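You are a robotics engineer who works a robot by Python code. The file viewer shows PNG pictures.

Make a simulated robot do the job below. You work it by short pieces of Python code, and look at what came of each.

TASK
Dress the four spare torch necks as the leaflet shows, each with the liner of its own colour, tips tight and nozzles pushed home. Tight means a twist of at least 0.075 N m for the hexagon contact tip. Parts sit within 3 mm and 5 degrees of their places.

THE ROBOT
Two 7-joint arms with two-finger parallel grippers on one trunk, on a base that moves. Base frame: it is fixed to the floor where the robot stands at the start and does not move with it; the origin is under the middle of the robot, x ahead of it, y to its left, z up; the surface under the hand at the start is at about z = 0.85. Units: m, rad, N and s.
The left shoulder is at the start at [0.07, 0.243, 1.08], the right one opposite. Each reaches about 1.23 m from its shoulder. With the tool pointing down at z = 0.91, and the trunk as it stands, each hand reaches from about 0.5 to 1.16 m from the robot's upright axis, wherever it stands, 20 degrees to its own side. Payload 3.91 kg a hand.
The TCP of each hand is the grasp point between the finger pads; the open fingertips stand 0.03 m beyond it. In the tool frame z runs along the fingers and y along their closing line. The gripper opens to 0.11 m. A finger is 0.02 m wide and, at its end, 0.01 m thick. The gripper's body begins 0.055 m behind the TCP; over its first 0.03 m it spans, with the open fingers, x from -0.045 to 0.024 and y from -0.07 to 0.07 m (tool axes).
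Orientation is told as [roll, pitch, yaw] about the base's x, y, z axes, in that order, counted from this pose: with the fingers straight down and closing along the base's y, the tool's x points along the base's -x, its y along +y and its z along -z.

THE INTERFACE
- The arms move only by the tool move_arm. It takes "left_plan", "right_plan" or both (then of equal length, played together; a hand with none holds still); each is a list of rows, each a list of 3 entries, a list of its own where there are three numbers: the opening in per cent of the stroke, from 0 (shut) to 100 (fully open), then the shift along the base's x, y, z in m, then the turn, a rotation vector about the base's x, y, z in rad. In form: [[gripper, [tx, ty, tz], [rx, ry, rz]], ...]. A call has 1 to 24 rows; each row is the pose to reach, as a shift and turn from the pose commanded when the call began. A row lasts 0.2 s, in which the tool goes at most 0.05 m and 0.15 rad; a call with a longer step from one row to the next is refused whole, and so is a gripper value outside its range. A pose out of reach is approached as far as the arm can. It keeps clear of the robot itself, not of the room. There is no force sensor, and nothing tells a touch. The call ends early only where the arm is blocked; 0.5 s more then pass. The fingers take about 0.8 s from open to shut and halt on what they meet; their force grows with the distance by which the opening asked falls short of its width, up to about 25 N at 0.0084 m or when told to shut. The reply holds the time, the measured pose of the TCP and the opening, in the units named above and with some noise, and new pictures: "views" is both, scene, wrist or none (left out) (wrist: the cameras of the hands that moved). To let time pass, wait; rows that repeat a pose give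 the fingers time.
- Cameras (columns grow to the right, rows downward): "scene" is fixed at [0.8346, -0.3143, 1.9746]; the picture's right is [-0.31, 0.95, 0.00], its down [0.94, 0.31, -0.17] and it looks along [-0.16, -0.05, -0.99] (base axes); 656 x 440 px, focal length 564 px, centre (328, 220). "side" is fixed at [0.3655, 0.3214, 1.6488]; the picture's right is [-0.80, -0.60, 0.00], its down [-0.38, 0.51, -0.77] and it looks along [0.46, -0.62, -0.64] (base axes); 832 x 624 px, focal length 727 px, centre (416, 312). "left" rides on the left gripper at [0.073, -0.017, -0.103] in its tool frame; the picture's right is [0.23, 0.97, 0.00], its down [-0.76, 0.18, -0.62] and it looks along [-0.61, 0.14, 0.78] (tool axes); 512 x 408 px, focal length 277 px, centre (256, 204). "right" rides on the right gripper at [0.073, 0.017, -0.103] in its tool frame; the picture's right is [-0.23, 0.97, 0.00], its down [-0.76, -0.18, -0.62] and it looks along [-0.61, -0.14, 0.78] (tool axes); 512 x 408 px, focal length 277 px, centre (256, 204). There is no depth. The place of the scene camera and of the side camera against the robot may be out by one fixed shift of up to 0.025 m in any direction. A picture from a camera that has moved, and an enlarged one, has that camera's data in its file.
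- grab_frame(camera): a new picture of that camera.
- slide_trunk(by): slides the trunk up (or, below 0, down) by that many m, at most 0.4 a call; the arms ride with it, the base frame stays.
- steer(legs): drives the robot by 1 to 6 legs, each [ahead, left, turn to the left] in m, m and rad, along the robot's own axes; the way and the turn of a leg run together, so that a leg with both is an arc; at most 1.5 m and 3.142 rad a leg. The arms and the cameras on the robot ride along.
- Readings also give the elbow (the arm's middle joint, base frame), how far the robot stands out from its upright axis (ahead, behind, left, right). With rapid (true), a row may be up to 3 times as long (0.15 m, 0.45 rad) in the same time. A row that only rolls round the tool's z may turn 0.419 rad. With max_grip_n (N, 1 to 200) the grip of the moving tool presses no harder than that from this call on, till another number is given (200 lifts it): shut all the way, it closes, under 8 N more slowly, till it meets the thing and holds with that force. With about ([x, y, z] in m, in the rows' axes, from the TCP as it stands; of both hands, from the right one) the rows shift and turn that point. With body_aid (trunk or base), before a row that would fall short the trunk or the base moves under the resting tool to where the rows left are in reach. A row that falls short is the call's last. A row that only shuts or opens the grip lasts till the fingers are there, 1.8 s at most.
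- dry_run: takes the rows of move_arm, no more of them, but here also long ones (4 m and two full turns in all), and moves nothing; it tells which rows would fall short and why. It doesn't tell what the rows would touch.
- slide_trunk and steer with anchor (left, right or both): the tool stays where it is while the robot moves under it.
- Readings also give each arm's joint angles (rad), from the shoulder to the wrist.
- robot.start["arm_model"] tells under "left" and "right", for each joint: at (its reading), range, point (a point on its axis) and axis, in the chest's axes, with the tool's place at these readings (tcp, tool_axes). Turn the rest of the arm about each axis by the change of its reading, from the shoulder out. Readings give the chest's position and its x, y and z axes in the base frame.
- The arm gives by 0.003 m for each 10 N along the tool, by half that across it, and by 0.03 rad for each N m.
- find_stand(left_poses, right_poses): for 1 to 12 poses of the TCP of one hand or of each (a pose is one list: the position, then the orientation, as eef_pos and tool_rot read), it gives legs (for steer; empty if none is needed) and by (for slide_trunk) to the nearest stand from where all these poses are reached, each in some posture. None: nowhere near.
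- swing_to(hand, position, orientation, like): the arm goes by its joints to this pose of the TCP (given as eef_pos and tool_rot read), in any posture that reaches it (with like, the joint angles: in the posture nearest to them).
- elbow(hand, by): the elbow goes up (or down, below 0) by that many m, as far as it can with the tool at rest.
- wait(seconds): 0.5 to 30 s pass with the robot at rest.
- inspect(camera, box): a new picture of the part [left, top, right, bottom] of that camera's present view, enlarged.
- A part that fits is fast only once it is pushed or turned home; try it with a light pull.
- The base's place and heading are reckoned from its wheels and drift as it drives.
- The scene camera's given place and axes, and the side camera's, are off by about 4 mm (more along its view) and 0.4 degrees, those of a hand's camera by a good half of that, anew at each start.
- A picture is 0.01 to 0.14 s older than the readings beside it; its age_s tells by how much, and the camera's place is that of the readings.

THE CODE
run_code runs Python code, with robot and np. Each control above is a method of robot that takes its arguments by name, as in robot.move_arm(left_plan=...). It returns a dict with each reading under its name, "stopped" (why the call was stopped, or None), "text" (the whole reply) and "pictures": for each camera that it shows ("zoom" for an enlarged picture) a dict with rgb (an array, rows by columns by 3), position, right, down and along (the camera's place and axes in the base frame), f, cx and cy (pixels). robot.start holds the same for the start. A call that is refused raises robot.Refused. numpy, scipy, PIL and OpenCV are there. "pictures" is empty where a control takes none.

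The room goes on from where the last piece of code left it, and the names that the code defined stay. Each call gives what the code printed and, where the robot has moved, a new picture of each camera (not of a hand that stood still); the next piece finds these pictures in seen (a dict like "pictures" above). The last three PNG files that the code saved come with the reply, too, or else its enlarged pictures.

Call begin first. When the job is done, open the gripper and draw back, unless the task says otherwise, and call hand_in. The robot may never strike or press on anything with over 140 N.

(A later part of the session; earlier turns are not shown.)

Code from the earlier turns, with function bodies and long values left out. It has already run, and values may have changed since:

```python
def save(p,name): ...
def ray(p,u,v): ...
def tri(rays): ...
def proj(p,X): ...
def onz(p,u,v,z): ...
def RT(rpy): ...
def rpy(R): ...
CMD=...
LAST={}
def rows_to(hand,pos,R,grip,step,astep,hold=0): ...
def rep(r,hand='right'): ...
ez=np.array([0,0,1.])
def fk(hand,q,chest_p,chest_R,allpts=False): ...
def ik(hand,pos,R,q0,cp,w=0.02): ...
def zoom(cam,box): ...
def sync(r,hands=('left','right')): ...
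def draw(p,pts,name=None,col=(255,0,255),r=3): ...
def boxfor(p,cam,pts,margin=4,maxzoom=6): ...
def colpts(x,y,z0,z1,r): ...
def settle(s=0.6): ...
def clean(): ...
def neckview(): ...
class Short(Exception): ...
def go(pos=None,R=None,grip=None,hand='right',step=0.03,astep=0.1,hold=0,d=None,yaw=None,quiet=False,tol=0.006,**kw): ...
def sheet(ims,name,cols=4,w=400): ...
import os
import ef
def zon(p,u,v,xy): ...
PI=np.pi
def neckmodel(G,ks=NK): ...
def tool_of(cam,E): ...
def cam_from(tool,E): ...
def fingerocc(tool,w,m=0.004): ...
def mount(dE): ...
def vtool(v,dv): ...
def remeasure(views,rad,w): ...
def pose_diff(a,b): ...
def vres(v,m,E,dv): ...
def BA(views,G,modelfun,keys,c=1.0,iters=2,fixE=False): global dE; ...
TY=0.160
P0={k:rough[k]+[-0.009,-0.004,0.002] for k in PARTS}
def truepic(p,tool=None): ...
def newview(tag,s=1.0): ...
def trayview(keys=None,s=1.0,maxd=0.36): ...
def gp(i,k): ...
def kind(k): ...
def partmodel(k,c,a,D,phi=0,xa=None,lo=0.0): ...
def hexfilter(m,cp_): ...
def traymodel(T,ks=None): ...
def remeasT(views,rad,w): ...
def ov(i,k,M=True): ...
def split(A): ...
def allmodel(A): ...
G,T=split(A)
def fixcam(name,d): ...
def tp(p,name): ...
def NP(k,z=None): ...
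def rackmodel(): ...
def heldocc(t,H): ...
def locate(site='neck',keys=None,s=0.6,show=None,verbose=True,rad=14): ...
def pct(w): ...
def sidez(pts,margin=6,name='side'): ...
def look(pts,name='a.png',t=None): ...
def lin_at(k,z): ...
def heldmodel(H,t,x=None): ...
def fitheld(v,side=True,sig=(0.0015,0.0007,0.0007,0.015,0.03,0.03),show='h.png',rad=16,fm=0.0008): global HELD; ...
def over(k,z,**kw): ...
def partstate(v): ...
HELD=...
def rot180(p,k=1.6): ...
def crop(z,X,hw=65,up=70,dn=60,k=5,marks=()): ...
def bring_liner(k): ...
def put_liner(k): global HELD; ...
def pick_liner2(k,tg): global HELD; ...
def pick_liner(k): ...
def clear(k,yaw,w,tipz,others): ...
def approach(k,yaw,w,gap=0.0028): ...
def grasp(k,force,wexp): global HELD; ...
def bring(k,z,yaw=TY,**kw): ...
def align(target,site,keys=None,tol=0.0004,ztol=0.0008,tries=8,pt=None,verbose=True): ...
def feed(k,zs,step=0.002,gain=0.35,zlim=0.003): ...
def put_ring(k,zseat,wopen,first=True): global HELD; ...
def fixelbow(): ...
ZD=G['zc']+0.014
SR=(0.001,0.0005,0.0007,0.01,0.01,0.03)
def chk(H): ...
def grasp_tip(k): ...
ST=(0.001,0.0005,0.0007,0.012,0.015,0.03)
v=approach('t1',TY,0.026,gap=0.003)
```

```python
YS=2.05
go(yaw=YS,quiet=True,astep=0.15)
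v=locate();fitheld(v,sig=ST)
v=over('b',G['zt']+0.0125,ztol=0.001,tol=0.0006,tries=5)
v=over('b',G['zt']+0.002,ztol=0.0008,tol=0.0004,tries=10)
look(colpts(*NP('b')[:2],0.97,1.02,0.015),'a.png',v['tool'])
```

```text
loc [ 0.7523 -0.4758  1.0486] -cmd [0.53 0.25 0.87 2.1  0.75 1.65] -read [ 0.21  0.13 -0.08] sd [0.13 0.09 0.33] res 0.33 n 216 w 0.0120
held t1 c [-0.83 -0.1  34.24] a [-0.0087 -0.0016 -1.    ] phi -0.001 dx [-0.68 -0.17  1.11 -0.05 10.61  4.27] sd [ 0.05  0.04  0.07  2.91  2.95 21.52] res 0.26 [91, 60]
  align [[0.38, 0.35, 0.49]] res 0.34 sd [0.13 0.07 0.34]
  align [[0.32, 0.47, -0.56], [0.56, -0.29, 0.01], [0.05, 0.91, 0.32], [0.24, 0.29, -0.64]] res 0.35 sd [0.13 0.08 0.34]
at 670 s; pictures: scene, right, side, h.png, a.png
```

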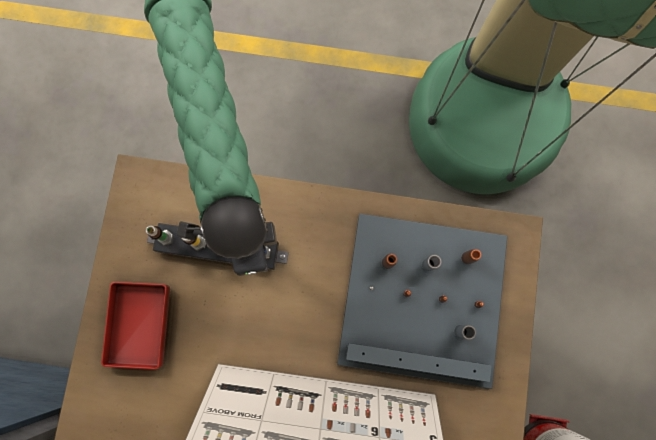

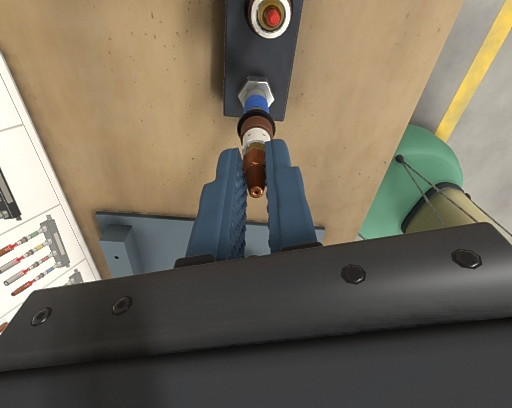

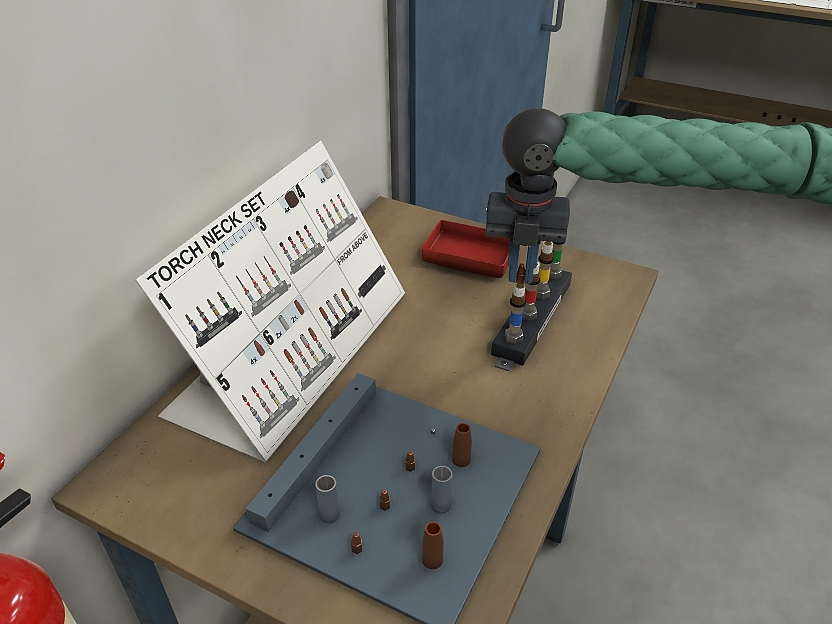

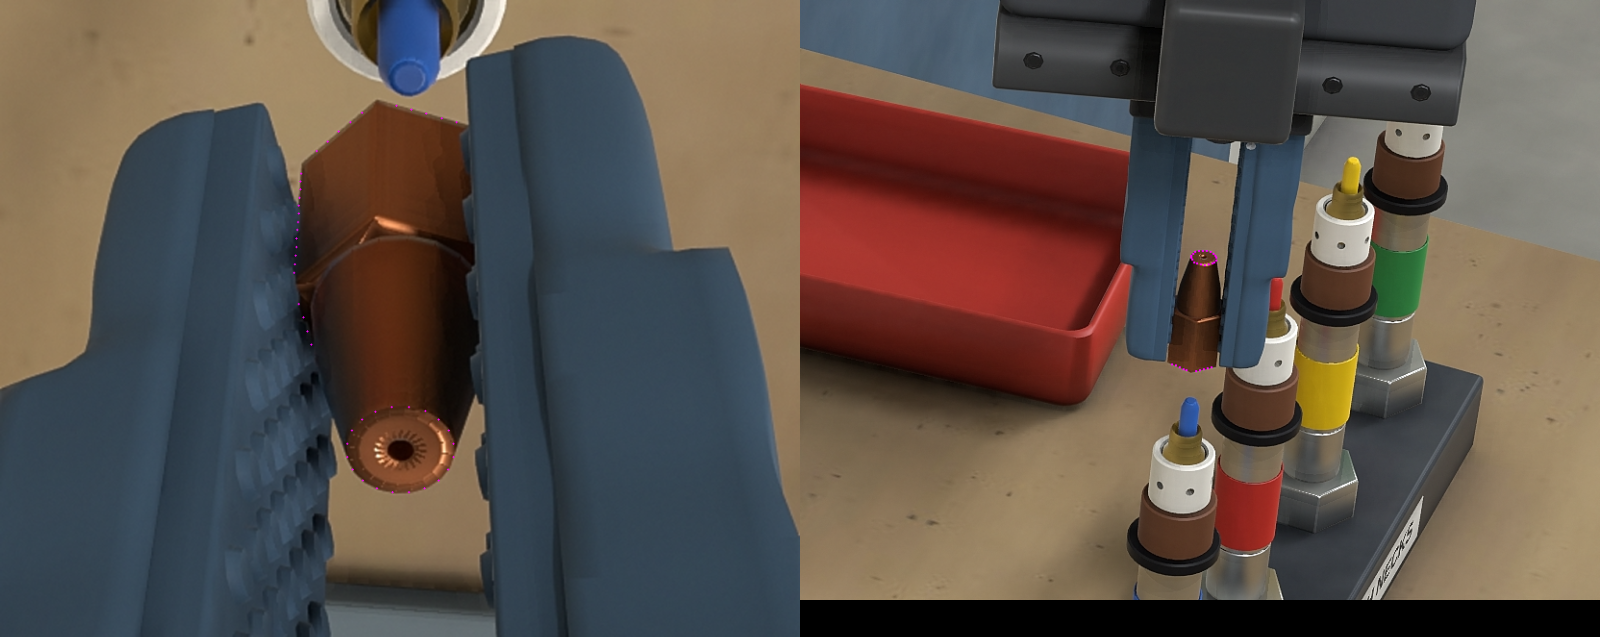

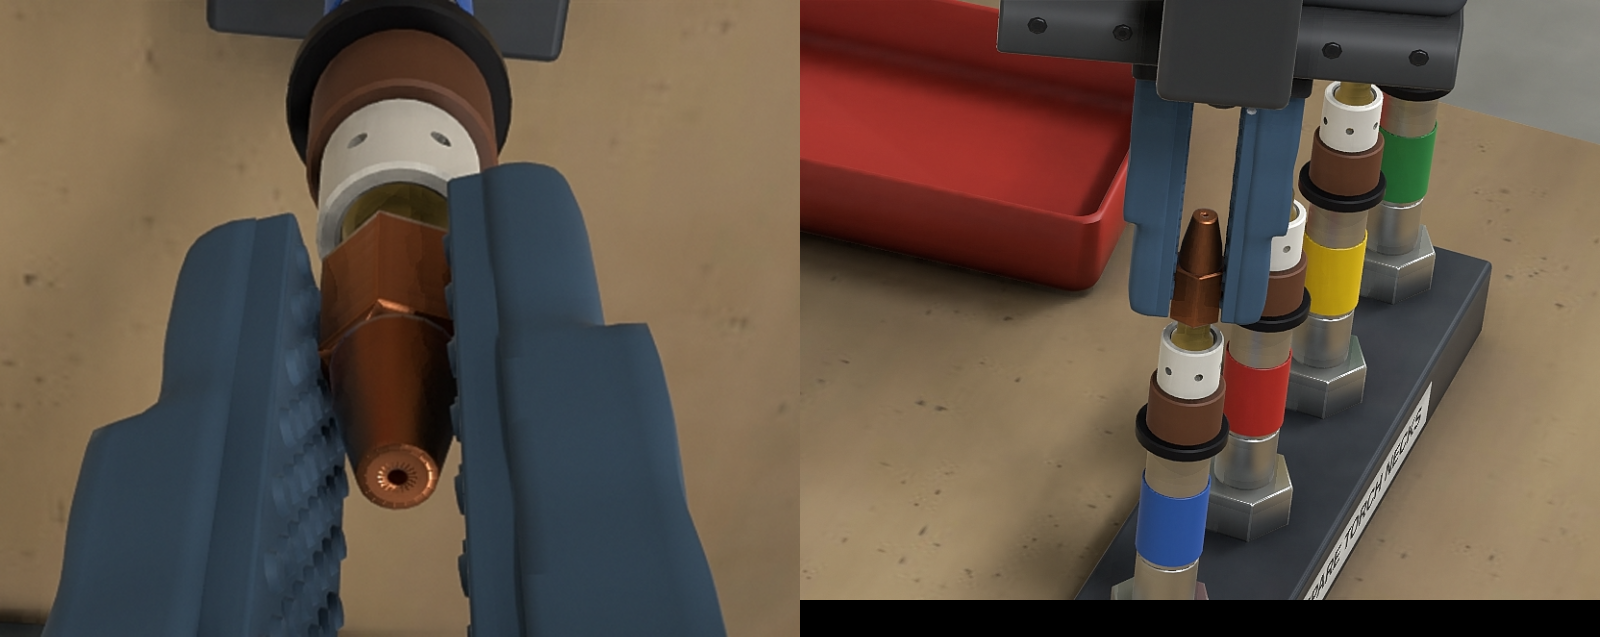

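```python
import io,contextlib
def quietly(f,*a,**k):
    with contextlib.redirect_stdout(io.StringIO()): return f(*a,**k)
def tipstate(k,side=True,sig=(0.001,0.0005,0.001,0.012,0.015,0.1),show=None,keep=False):
    global HELD
    v=locate(verbose=False);H0=HELD
    H=quietly(fitheld,v,side=side,sig=sig,show=show,rad=8);c,a=partstate(v)
    if not keep: HELD=H0
    t=v['tool'];yaw=rpy(t[1])[2]
    print('yaw %.3f (cmd %.3f) tip-axis'%(yaw,rpy(CMD['right'][1])[2]),np.round(1e3*(c-NP(k)),2),'tilt',np.round(a[:2],3),'in hand',np.round(1e3*H['c'],2),'phi %.3f'%H['phi'],'tool-cmd',np.round(1e3*pose_diff(t,CMD['right']),1),'w',v['r']['right_gripper_width'],'q7',v['r']['right_joint angles'][6])
    return v,c,H
v,c,H=tipstate('b')
for i in range(8):
    e=c-NP('b');go(d=[-0.25*e[0],-0.25*e[1],-0.001],quiet=True);v,c,H=tipstate('b')
    if v['tool'][0][2]-CMD['right'][0][2]>0.0017: break
look(colpts(*NP('b')[:2],0.97,1.02,0.015),'a.png',v['tool'])
```

```text
yaw 2.050 (cmd 2.050) tip-axis [0.28 0.   1.69] tilt [-0.001  0.006] in hand [-0.62 -0.03 33.94] phi 0.010 tool-cmd [ 1.   0.9 -0.4  2.5  1.2  0.1] w 0.012 q7 -1.454
yaw 2.050 (cmd 2.050) tip-axis [0.29 0.03 1.7 ] tilt [-0.001  0.006] in hand [-0.59 -0.03 33.89] phi 0.008 tool-cmd [1.  1.  0.5 2.2 1.1 0.3] w 0.012 q7 -1.454
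yaw 2.051 (cmd 2.050) tip-axis [0.17 0.28 1.03] tilt [-0.001  0.007] in hand [-0.66 -0.06 34.05] phi 0.005 tool-cmd [1.  1.2 1.  2.8 1.3 1.1] w 0.012 q7 -1.454
yaw 2.051 (cmd 2.050) tip-axis [ 0.34 -0.39  0.32] tilt [-0.002  0.008] in hand [-0.7  -0.07 34.14] phi 0.004 tool-cmd [1.2 0.5 1.4 2.9 1.1 1. ] w 0.012 q7 -1.454
yaw 2.051 (cmd 2.050) tip-axis [ 0.15 -0.09 -1.01] tilt [-0.003  0.01 ] in hand [-0.53 -0.04 34.28] phi 0.002 tool-cmd [ 1.   0.9  1.2  1.8 -0.3  1.1] w 0.012 q7 -1.454
yaw 2.052 (cmd 2.050) tip-axis [ 0.09 -0.1  -1.02] tilt [-0.005  0.01 ] in hand [-0.61 -0.08 34.46] phi -0.000 tool-cmd [ 0.9  0.7  2.4  3.1 -1.9  2.1] w 0.012 q7 -1.456
at 676 s; pictures: scene, side, a.png
```

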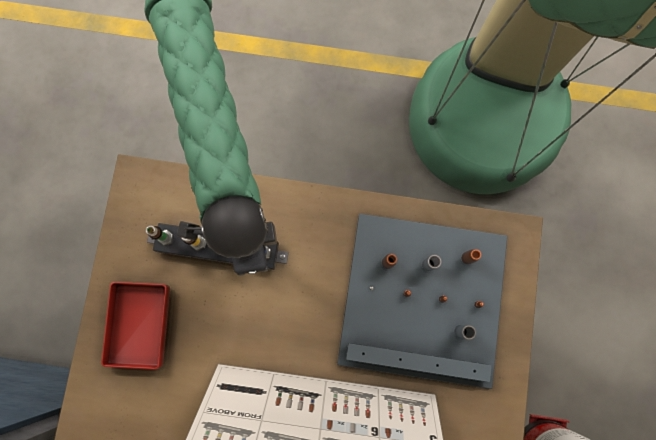

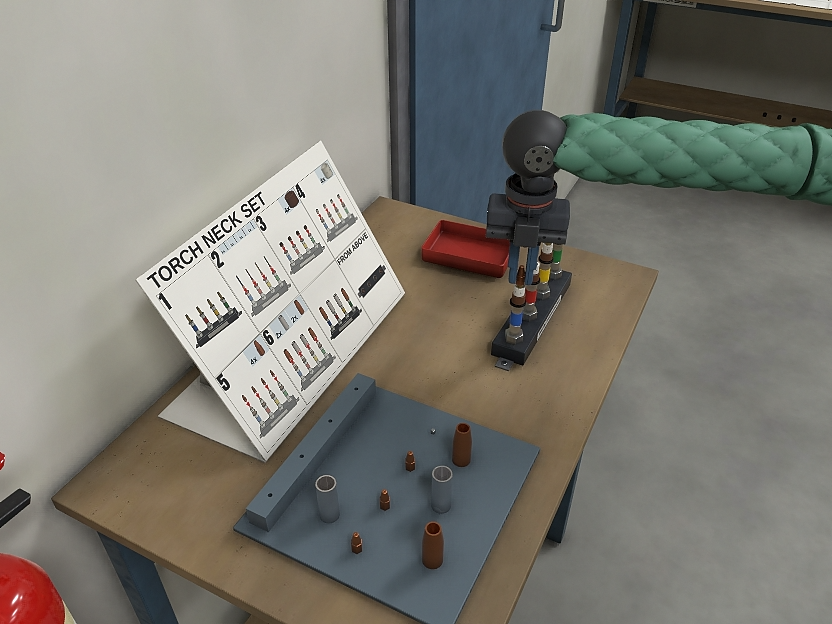

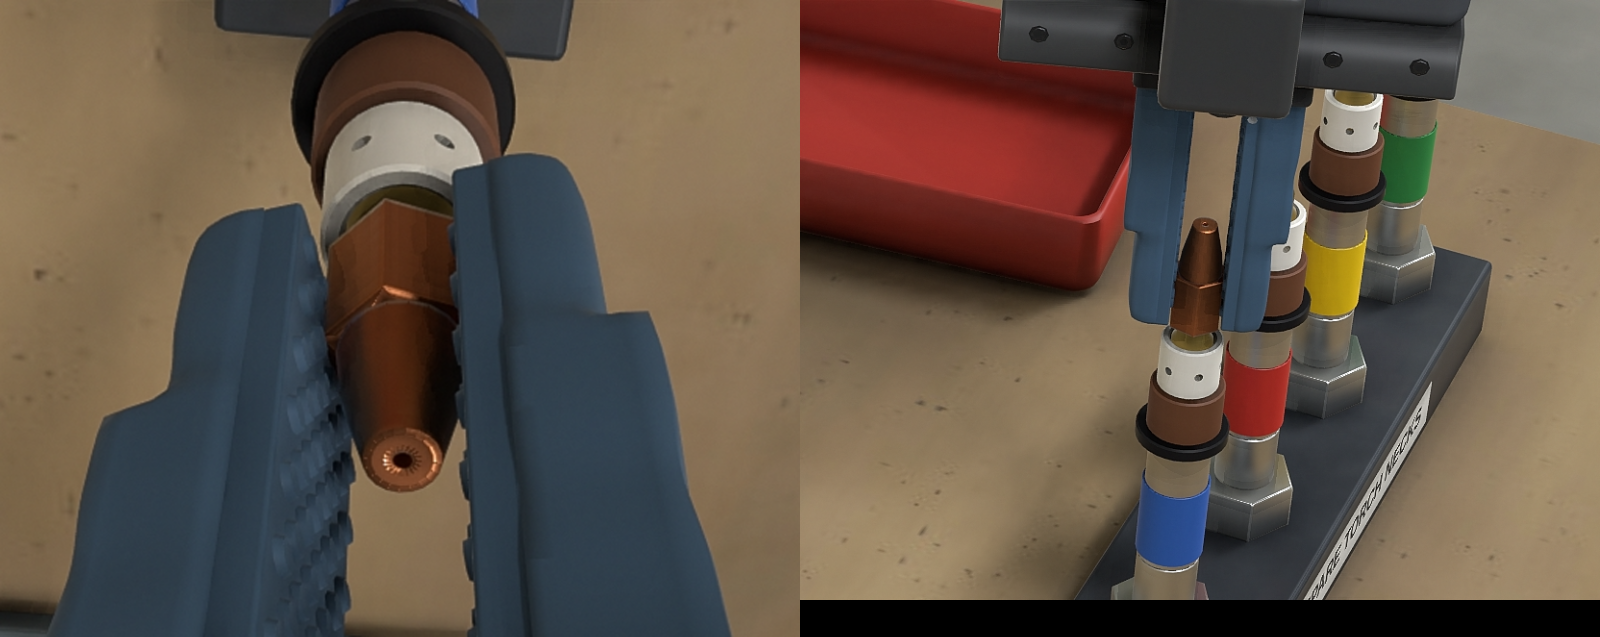

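```python
def cyaw(): return rpy(CMD['right'][1])[2]
def turn(dy,dz=0,dxy=(0,0),cxy=None,astep=0.13,**kw):
    p,R,g=CMD['right'];cxy=np.array([HELD['c'][0],0,0]) if cxy is None else cxy
    R2=ef.rv([0,0,dy])@R;A_=p+R@cxy
    return go(A_-R2@cxy+[dxy[0],dxy[1],dz],R2,quiet=True,astep=astep,**kw)
HELD['c'][0]=-0.0004
for i in range(4):
    turn(-0.5,dz=-0.0001);v,c,H=tipstate('b')
look(colpts(*NP('b')[:2],0.97,1.02,0.015),'a.png',v['tool'])
```

```text
yaw 1.555 (cmd 1.550) tip-axis [-0.02 -0.12 -1.13] tilt [0.001 0.009] in hand [-0.57 -0.06 34.3 ] phi -0.002 tool-cmd [ 0.6  0.8  2.2  2.6 -4.8  4.8] w 0.012 q7 -0.956
yaw 1.053 (cmd 1.050) tip-axis [-0.   -0.06 -1.37] tilt [0.007 0.007] in hand [-0.57 -0.05 34.25] phi 0.012 tool-cmd [ 0.7  0.9  2.   2.1 -0.4  3.5] w 0.012 q7 -0.457
yaw 0.552 (cmd 0.550) tip-axis [-0.11 -0.07 -1.3 ] tilt [0.007 0.002] in hand [-0.5  -0.02 34.1 ] phi 0.008 tool-cmd [ 0.6  1.   2.1  2.8 -3.   1.6] w 0.012 q7 0.045
yaw 0.051 (cmd 0.050) tip-axis [-0.16  0.02 -1.41] tilt [ 0.007 -0.002] in hand [-0.49 -0.02 33.99] phi 0.009 tool-cmd [ 0.6  1.1  1.9  2.5 -0.   0.9] w 0.012 q7 0.546
at 683 s; pictures: scene, right, side, a.png
```

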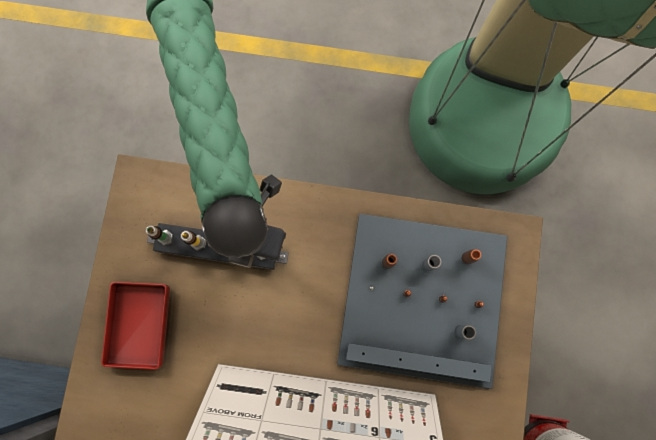

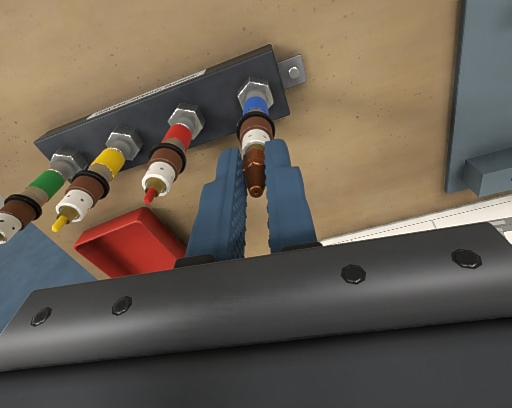

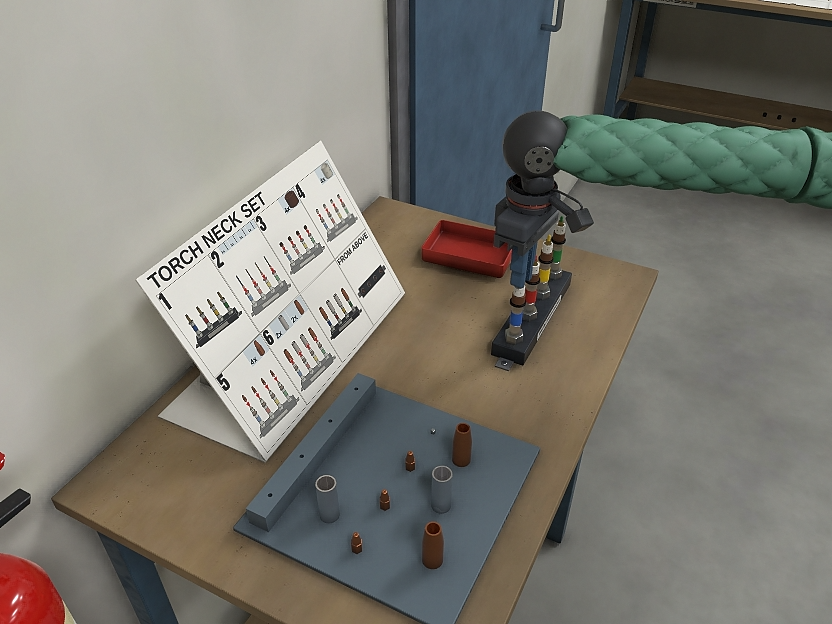

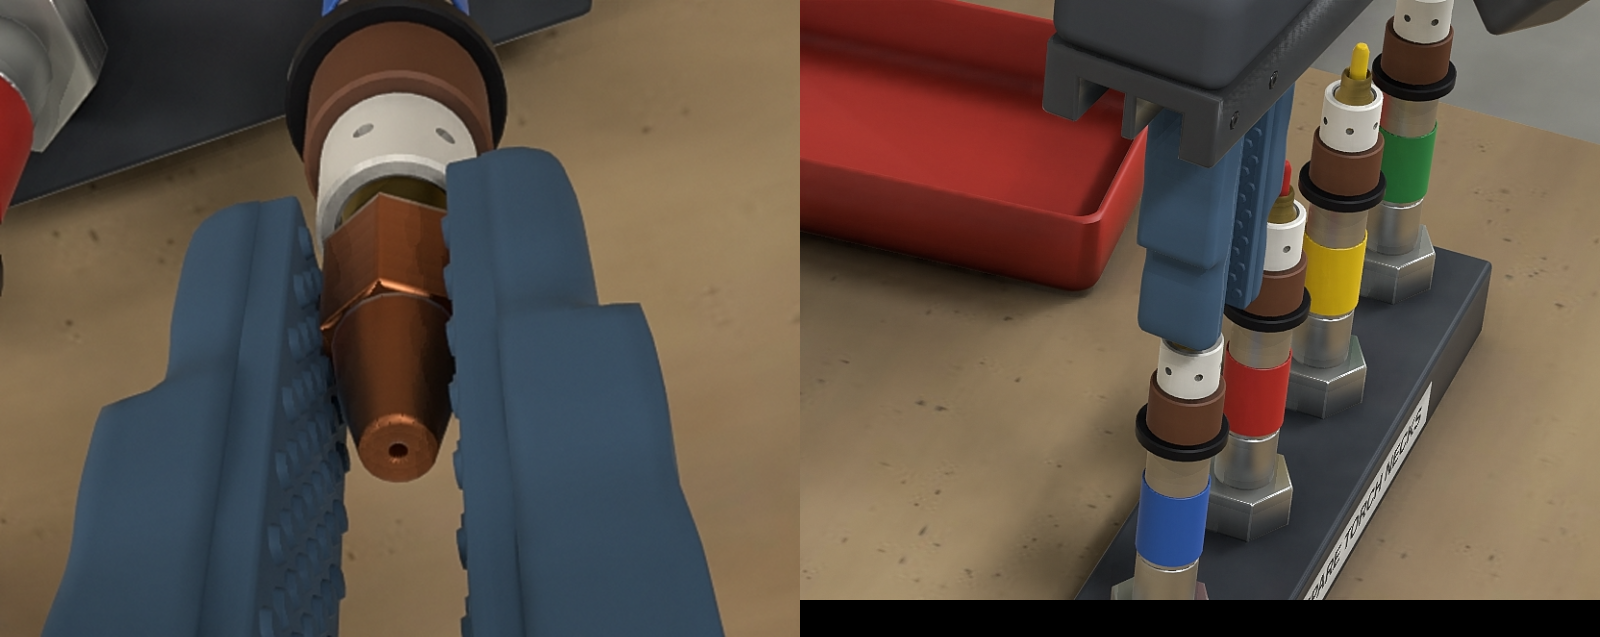

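```python
for i in range(4):
    turn(-0.55,dz=-0.0000);v,c,H=tipstate('b')
look(colpts(*NP('b')[:2],0.97,1.02,0.015),'a.png',v['tool'])
```

```text
yaw -0.500 (cmd -0.500) tip-axis [-0.05  0.07 -1.65] tilt [ 0.006 -0.006] in hand [-0.55 -0.01 34.09] phi 0.014 tool-cmd [ 0.6  1.3  1.8  1.4 -2.1 -0.1] w 0.012 q7 1.098
yaw -1.048 (cmd -1.050) tip-axis [-0.07  0.19 -1.63] tilt [ 0.003 -0.007] in hand [-0.38 -0.02 33.68] phi -0.012 tool-cmd [ 0.7  1.2  1.4  5.4 -2.3  2.5] w 0.012 q7 1.648
yaw -1.601 (cmd -1.600) tip-axis [ 0.02  0.1  -1.77] tilt [-0.001 -0.012] in hand [-0.58 -0.05 34.19] phi 0.006 tool-cmd [ 1.   1.4  1.8  3.   1.8 -0.8] w 0.012 q7 2.197
yaw -2.148 (cmd -2.150) tip-axis [ 0.04  0.1  -1.9 ] tilt [-0.006 -0.008] in hand [-0.47 -0.01 33.97] phi 0.005 tool-cmd [1.  1.2 1.4 4.7 0.6 1.6] w 0.012 q7 2.745
at 691 s; pictures: scene, right, side, a.png
```

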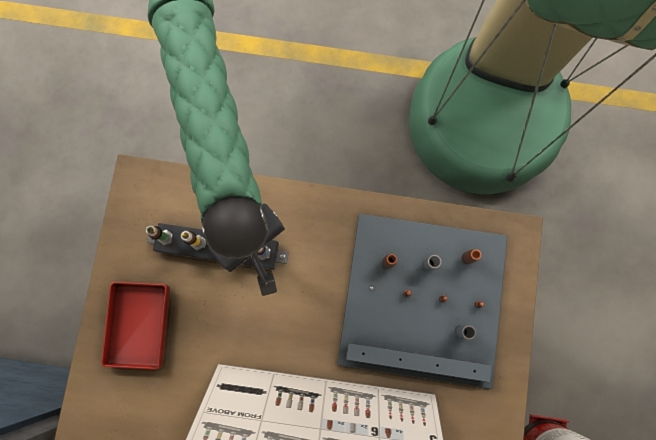

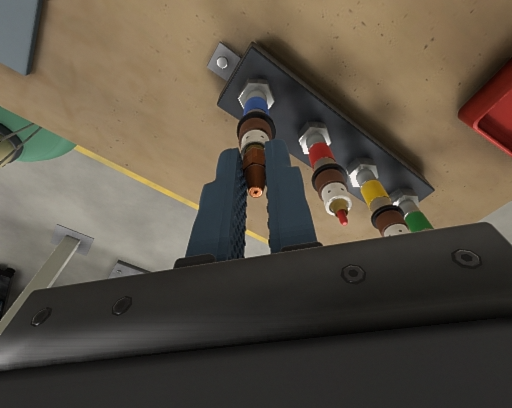

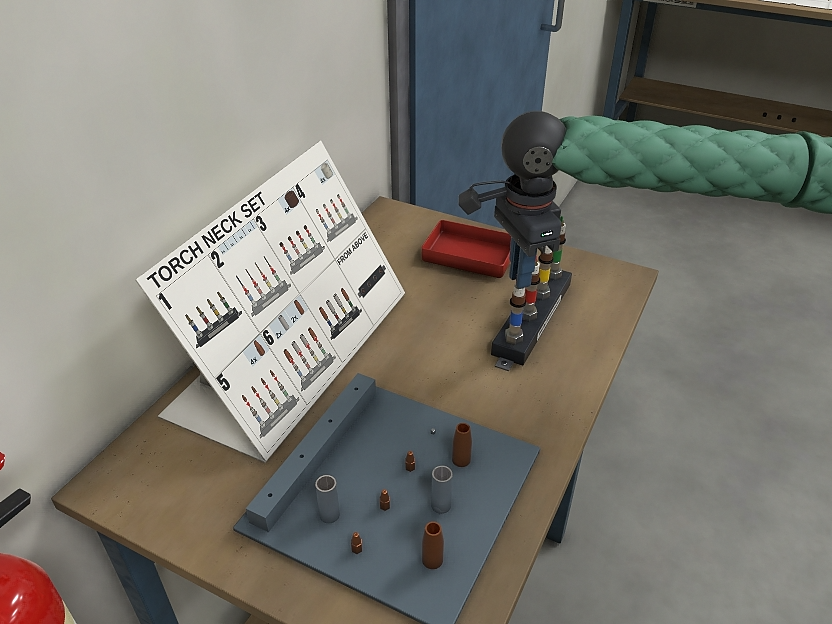

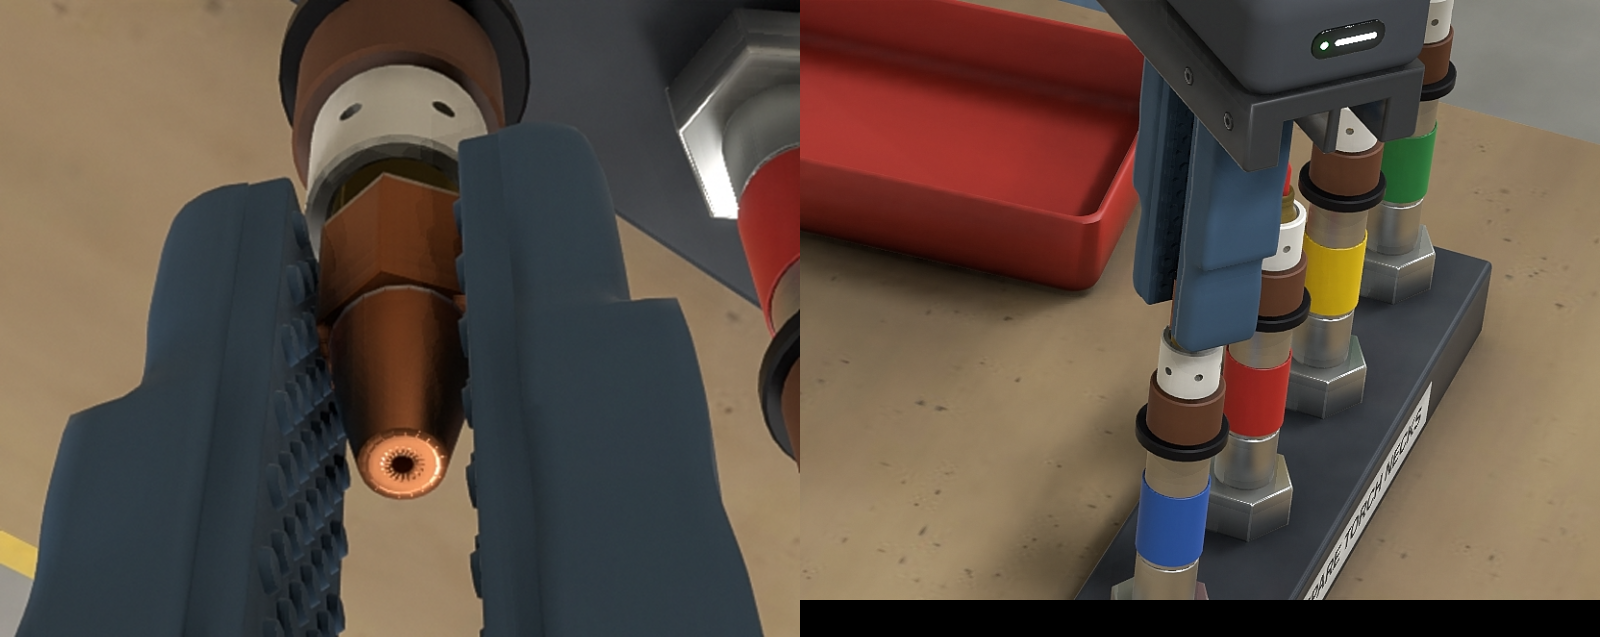

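```python
def tipfree(k,z,phi_w,show=None,sig=(0.0005,0.0005,0.001,0.01,0.01,0.15),v=None):
    """fit the tip standing on neck k; returns view, base z, world hex angle"""
    global HELD
    H0=HELD;HELD=None
    v=v or locate(verbose=False);t=v['tool'];yw=rpy(t[1])[2]
    HELD=dict(k='t1',c=t[1].T@(NP(k,z)-t[0]),a=t[1].T@ez,phi=(phi_w-yw+PI/6)%(PI/3)-PI/6)
    H=quietly(fitheld,v,sig=sig,show=show,rad=10);c,a=partstate(v);HELD=H0
    print('free tip: base-axis',np.round(1e3*(c-NP(k)),2),'tilt',np.round(a[:2],3),'hex vs hand %.3f'%H['phi'],'tool-axis',np.round(1e3*(t[0]-NP(k)),2),'yaw %.3f'%yw)
    return v,c[2],yw+H['phi'],H
def rewind(k,z,phi_w,n=5,show=None,force=14):
    global HELD
    v=LAST['v'];off=v['tool'][0]-CMD['right'][0]
    go(d=[0,0,max(0,off[2]-0.0005)],quiet=True)
    go(grip=pct(0.024),hold=3,quiet=True);HELD=None
    y=cyaw();dphi=(phi_w-y+PI/6)%(PI/3)-PI/6
    p=NP(k,z+0.033)-[0.6*off[0],0.6*off[1],0.0003]
    go(p,quiet=True)
    for _ in range(2): turn((n*PI/3+dphi)/2,cxy=np.zeros(3),astep=0.35)
    v=align(NP(k,z+0.033),'neck',tol=0.0005,ztol=0.001,tries=6)
    v,z2,pw,H=tipfree(k,z,phi_w,show=show,v=v)
    if abs(H['phi'])>0.06: turn(H['phi'],cxy=np.zeros(3));H['phi']=0.
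    go(grip=0,hold=6,quiet=True,max_grip_n=force);HELD=H;HELD['c'][1]=0;HELD['phi']=0.
    return tipstate(k,keep=False)
v,c,H=rewind('b',c[2],rpy(v['tool'][1])[2]+H['phi'],show='a.png')
```

```text
align [[0.03, -0.38, 0.25]] res 0.36 sd [0.1  0.08 0.12]
free tip: base-axis [ 0.13 -0.08 -1.79] tilt [-0.009  0.002] hex vs hand 0.009 tool-axis [ 0.03 -0.38 31.34] yaw 3.089
yaw 3.090 (cmd 3.093) tip-axis [ 0.23 -0.03 -1.68] tilt [-0.008  0.001] in hand [ 0.53 -0.06 33.46] phi 0.001 tool-cmd [ 0.5  0.6  1.   0.4  5.  -2.6] w 0.012 q7 -2.491
at 700 s; pictures: scene, right, side, a.png
```

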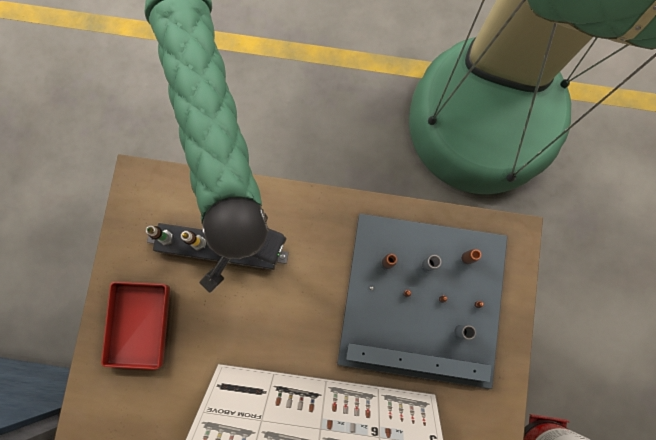

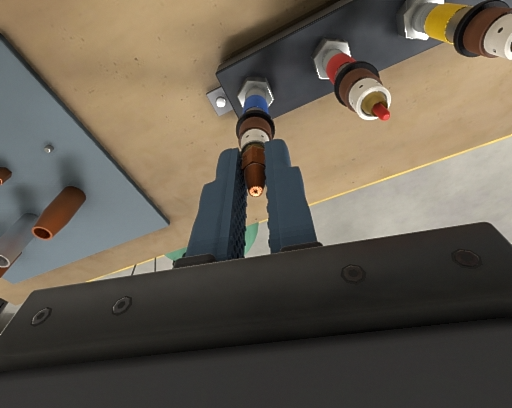

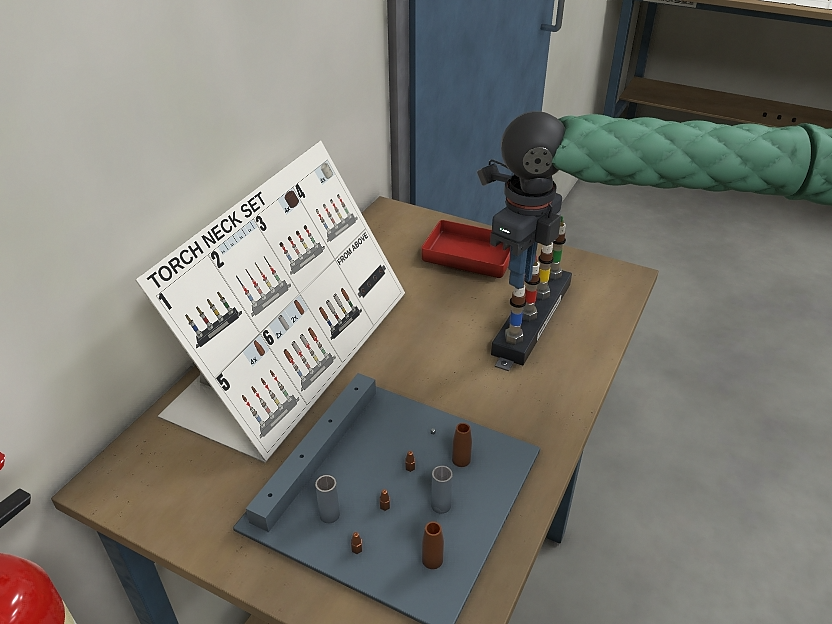

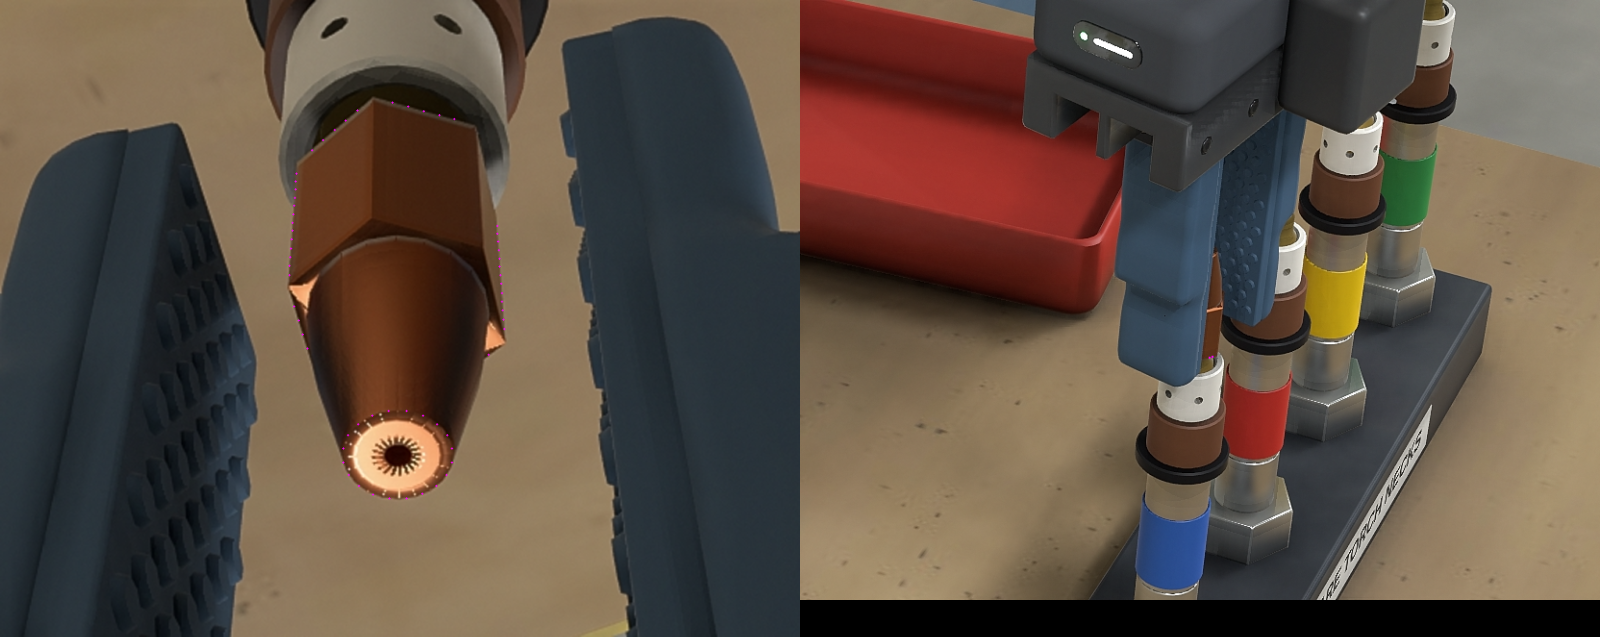

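```python
PITCH=0.00125
def stroke(k,total=5*PI/3,n=15,every=5):
    w0=LAST['r']['right_gripper_width'];ws=[]
    for i in range(n):
        r=turn(-total/n,dz=-PITCH*total/n/(2*PI),astep=0.18);w=r['right_gripper_width'];ws.append(w)
        if w>w0+0.00035:
            print('widths',ws);return ('tight',)+tipstate(k,sig=(0.001,0.0005,0.001,0.012,0.015,0.3))
        if (i+1)%every==0 or i==n-1:
            v,c,H=tipstate(k)
            if abs(H['phi'])>0.07: print('widths',ws);return 'slip',v,c,H
    print('widths',ws)
    return 'free',v,c,H
HELD['c'][0]=0.0003
st,v,c,H=stroke('b');print(st)
```

```text
yaw 1.344 (cmd 1.347) tip-axis [ 0.05 -0.07 -2.39] tilt [0.005 0.007] in hand [ 0.36 -0.05 33.63] phi 0.008 tool-cmd [ 0.4  0.7  0.8  0.9  2.9 -3.4] w 0.012 q7 -0.745
yaw -0.396 (cmd -0.398) tip-axis [-0.07  0.01 -2.7 ] tilt [ 0.008 -0.007] in hand [ 0.35 -0.04 33.69] phi 0.016 tool-cmd [0.3 0.6 0.9 3.6 0.3 1.8] w 0.012 q7 0.993
yaw -2.149 (cmd -2.143) tip-axis [ 0.11  0.13 -2.86] tilt [-0.006 -0.007] in hand [ 0.55 -0.02 33.42] phi 0.006 tool-cmd [ 0.3  0.5  0.8  3.2  0.3 -5.6] w 0.012 q7 2.745
widths [0.012, 0.012, 0.012, 0.012, 0.012, 0.012, 0.012, 0.012, 0.012, 0.012, 0.012, 0.012, 0.012, 0.012, 0.012]
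free
at 713 s; pictures: scene, right, side, 2081_zoom.png, 2082_zoom.png, 2083_zoom.png
```

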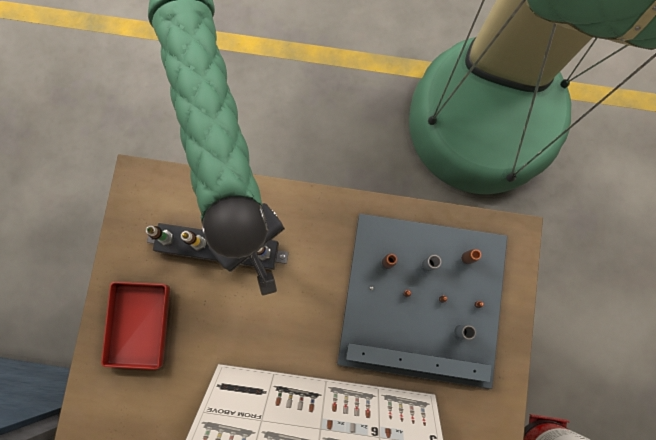

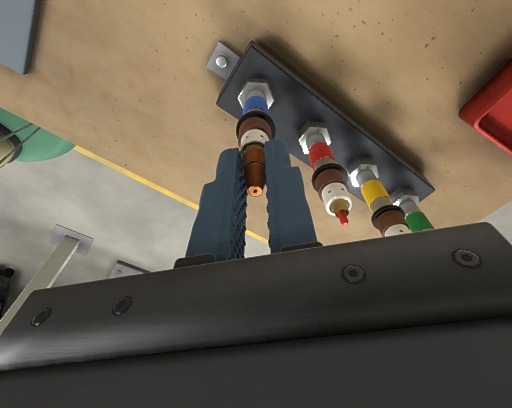

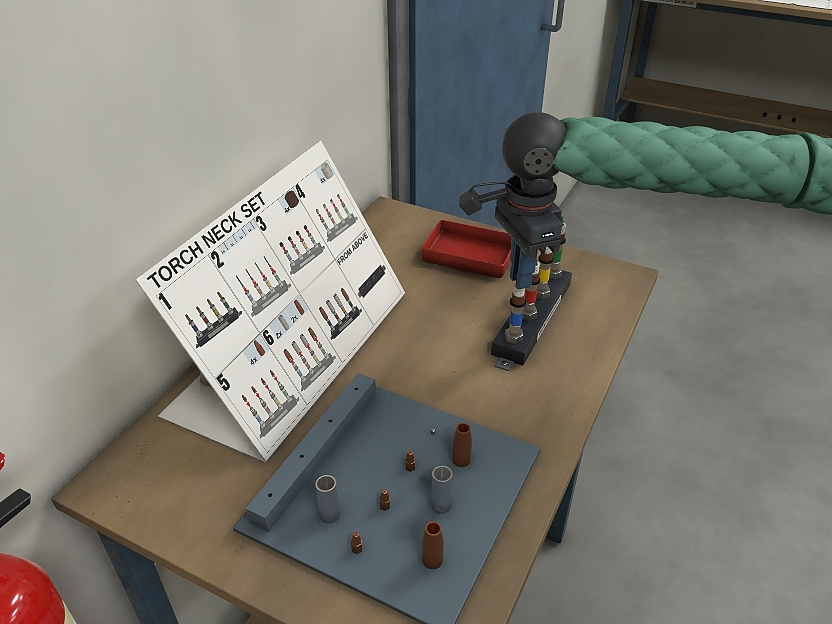

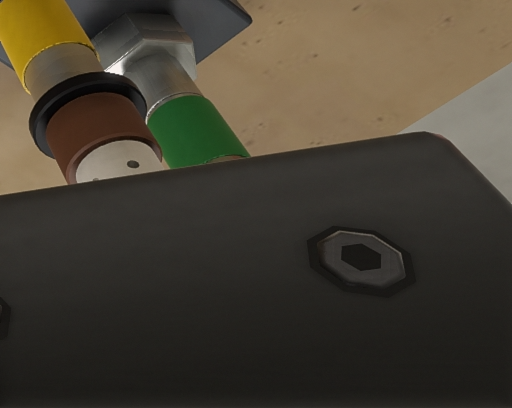

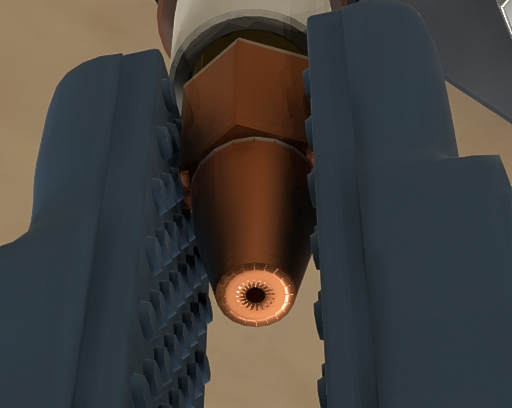

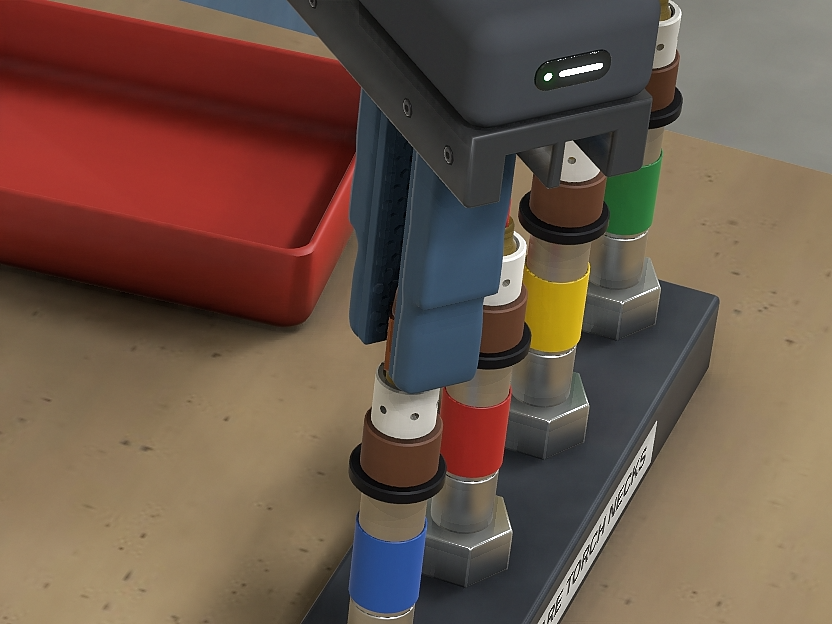

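```python
def run_down(k,v,c,H,maxn=4):
    for s in range(maxn):
        v,c,H=rewind(k,c[2],rpy(v['tool'][1])[2]+H['phi'])
        HELD['c'][0]=0.7*H['c'][0]
        st,v,c,H=stroke(k);print('==',st)
        if st!='free': break
    return st,v,c,H
st,v,c,H=run_down('b',v,c,H)
look(colpts(*NP('b')[:2],0.97,1.02,0.015),'a.png',v['tool'])
```

```text
align [[0.03, 0.73, 0.36], [0.18, 0.04, -0.41]] res 0.37 sd [0.1  0.08 0.12]
free tip: base-axis [ 0.21 -0.07 -2.71] tilt [-0.008  0.002] hex vs hand 0.012 tool-axis [ 0.18  0.04 29.73] yaw 3.091
yaw 3.092 (cmd 3.093) tip-axis [ 0.33 -0.1  -2.48] tilt [-0.007  0.   ] in hand [ 0.13 -0.03 32.87] phi 0.005 tool-cmd [ 0.5  0.7  0.6 -1.9  3.6 -1.1] w 0.0118 q7 -2.491
yaw 1.348 (cmd 1.347) tip-axis [ 0.04 -0.11 -3.24] tilt [0.005 0.007] in hand [-0.06  0.   33.11] phi 0.016 tool-cmd [ 0.1  0.4  0.4  1.8 -0.2  1. ] w 0.0118 q7 -0.747
yaw -0.397 (cmd -0.398) tip-axis [-0.08  0.1  -3.6 ] tilt [ 0.006 -0.004] in hand [-0.04 -0.01 33.04] phi 0.018 tool-cmd [0.1 0.8 0.3 2.2 6.  1. ] w 0.0118 q7 0.995
yaw -2.144 (cmd -2.143) tip-axis [ 0.17  0.16 -3.65] tilt [-0.005 -0.007] in hand [ 0.14 -0.   32.84] phi 0.012 tool-cmd [ 0.3  0.7  0.4  5.4  0.8 -1.1] w 0.0118 q7 2.744
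widths [0.0118, 0.0118, 0.0118, 0.0118, 0.0118, 0.0118, 0.0118, 0.0118, 0.0118, 0.0118, 0.0118, 0.0118, 0.0118, 0.0118, 0.0118]
== free
  align [[-0.26, -0.63, -0.81], [0.49, -0.06, -0.54]] res 0.37 sd [0.1  0.08 0.12]
free tip: base-axis [ 0.22 -0.12 -3.68] tilt [-0.008  0.002] hex vs hand 0.003 tool-axis [ 0.49 -0.06 28.8 ] yaw 3.104
yaw 3.104 (cmd 3.103) tip-axis [ 0.28 -0.04 -3.66] tilt [-0.007  0.001] in hand [ 0.06 -0.02 32.97] phi -0.002 tool-cmd [ 0.2 -0.  -0.1 -0.3  0.4  0.9] w 0.0121 q7 -2.501
yaw 1.358 (cmd 1.358) tip-axis [ 0.02 -0.08 -4.4 ] tilt [0.004 0.008] in hand [-0.07 -0.05 33.19] phi -0.003 tool-cmd [ 0.  -0.1 -0.3 -1.7  3.2 -0.3] w 0.0121 q7 -0.756
yaw -0.386 (cmd -0.387) tip-axis [-0.1   0.1  -4.65] tilt [ 0.006 -0.004] in hand [ 0.08  0.   33.02] phi 0.022 tool-cmd [-0.1  0.2 -0.4 -2.2  1.1  1. ] w 0.0121 q7 0.99
yaw -2.129 (cmd -2.133) tip-axis [ 0.09  0.11 -4.89] tilt [-0.005 -0.007] in hand [ 0.2  -0.   32.81] phi 0.011 tool-cmd [ 0.1 -0.1 -0.5  3.1  3.2  4.1] w 0.0121 q7 2.73
widths [0.0121, 0.0121, 0.0121, 0.0121, 0.0121, 0.0121, 0.0121, 0.0121, 0.0121, 0.0121, 0.0121, 0.0121, 0.0121, 0.0121, 0.0121]
== free
  align [[0.12, -0.12, -1.03], [-0.27, 1.05, -0.74], [-0.14, 0.32, -0.46]] res 0.36 sd [0.1  0.08 0.12]
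free tip: base-axis [ 0.26 -0.07 -4.68] tilt [-0.007  0.002] hex vs hand 0.002 tool-axis [-0.14  0.32 27.65] yaw 3.118
yaw 3.118 (cmd 3.118) tip-axis [ 0.11 -0.02 -5.  ] tilt [-0.01  0.  ] in hand [ 0.55 -0.04 32.28] phi -0.004 tool-cmd [-0.3  0.1 -1.4  2.3  3.3 -0.2] w 0.012 q7 -2.515
widths [0.012, 0.012, 0.0131]
yaw 2.071 (cmd 2.071) tip-axis [ 0.11 -0.13 -5.16] tilt [-0.002  0.013] in hand [ 0.06  0.   32.41] phi 0.105 tool-cmd [ 0.  -0.2 -1.2  0.8  3.1  0.1] w 0.0131 q7 -1.468
== tight
at 776 s; pictures: scene, right, side, a.png
```

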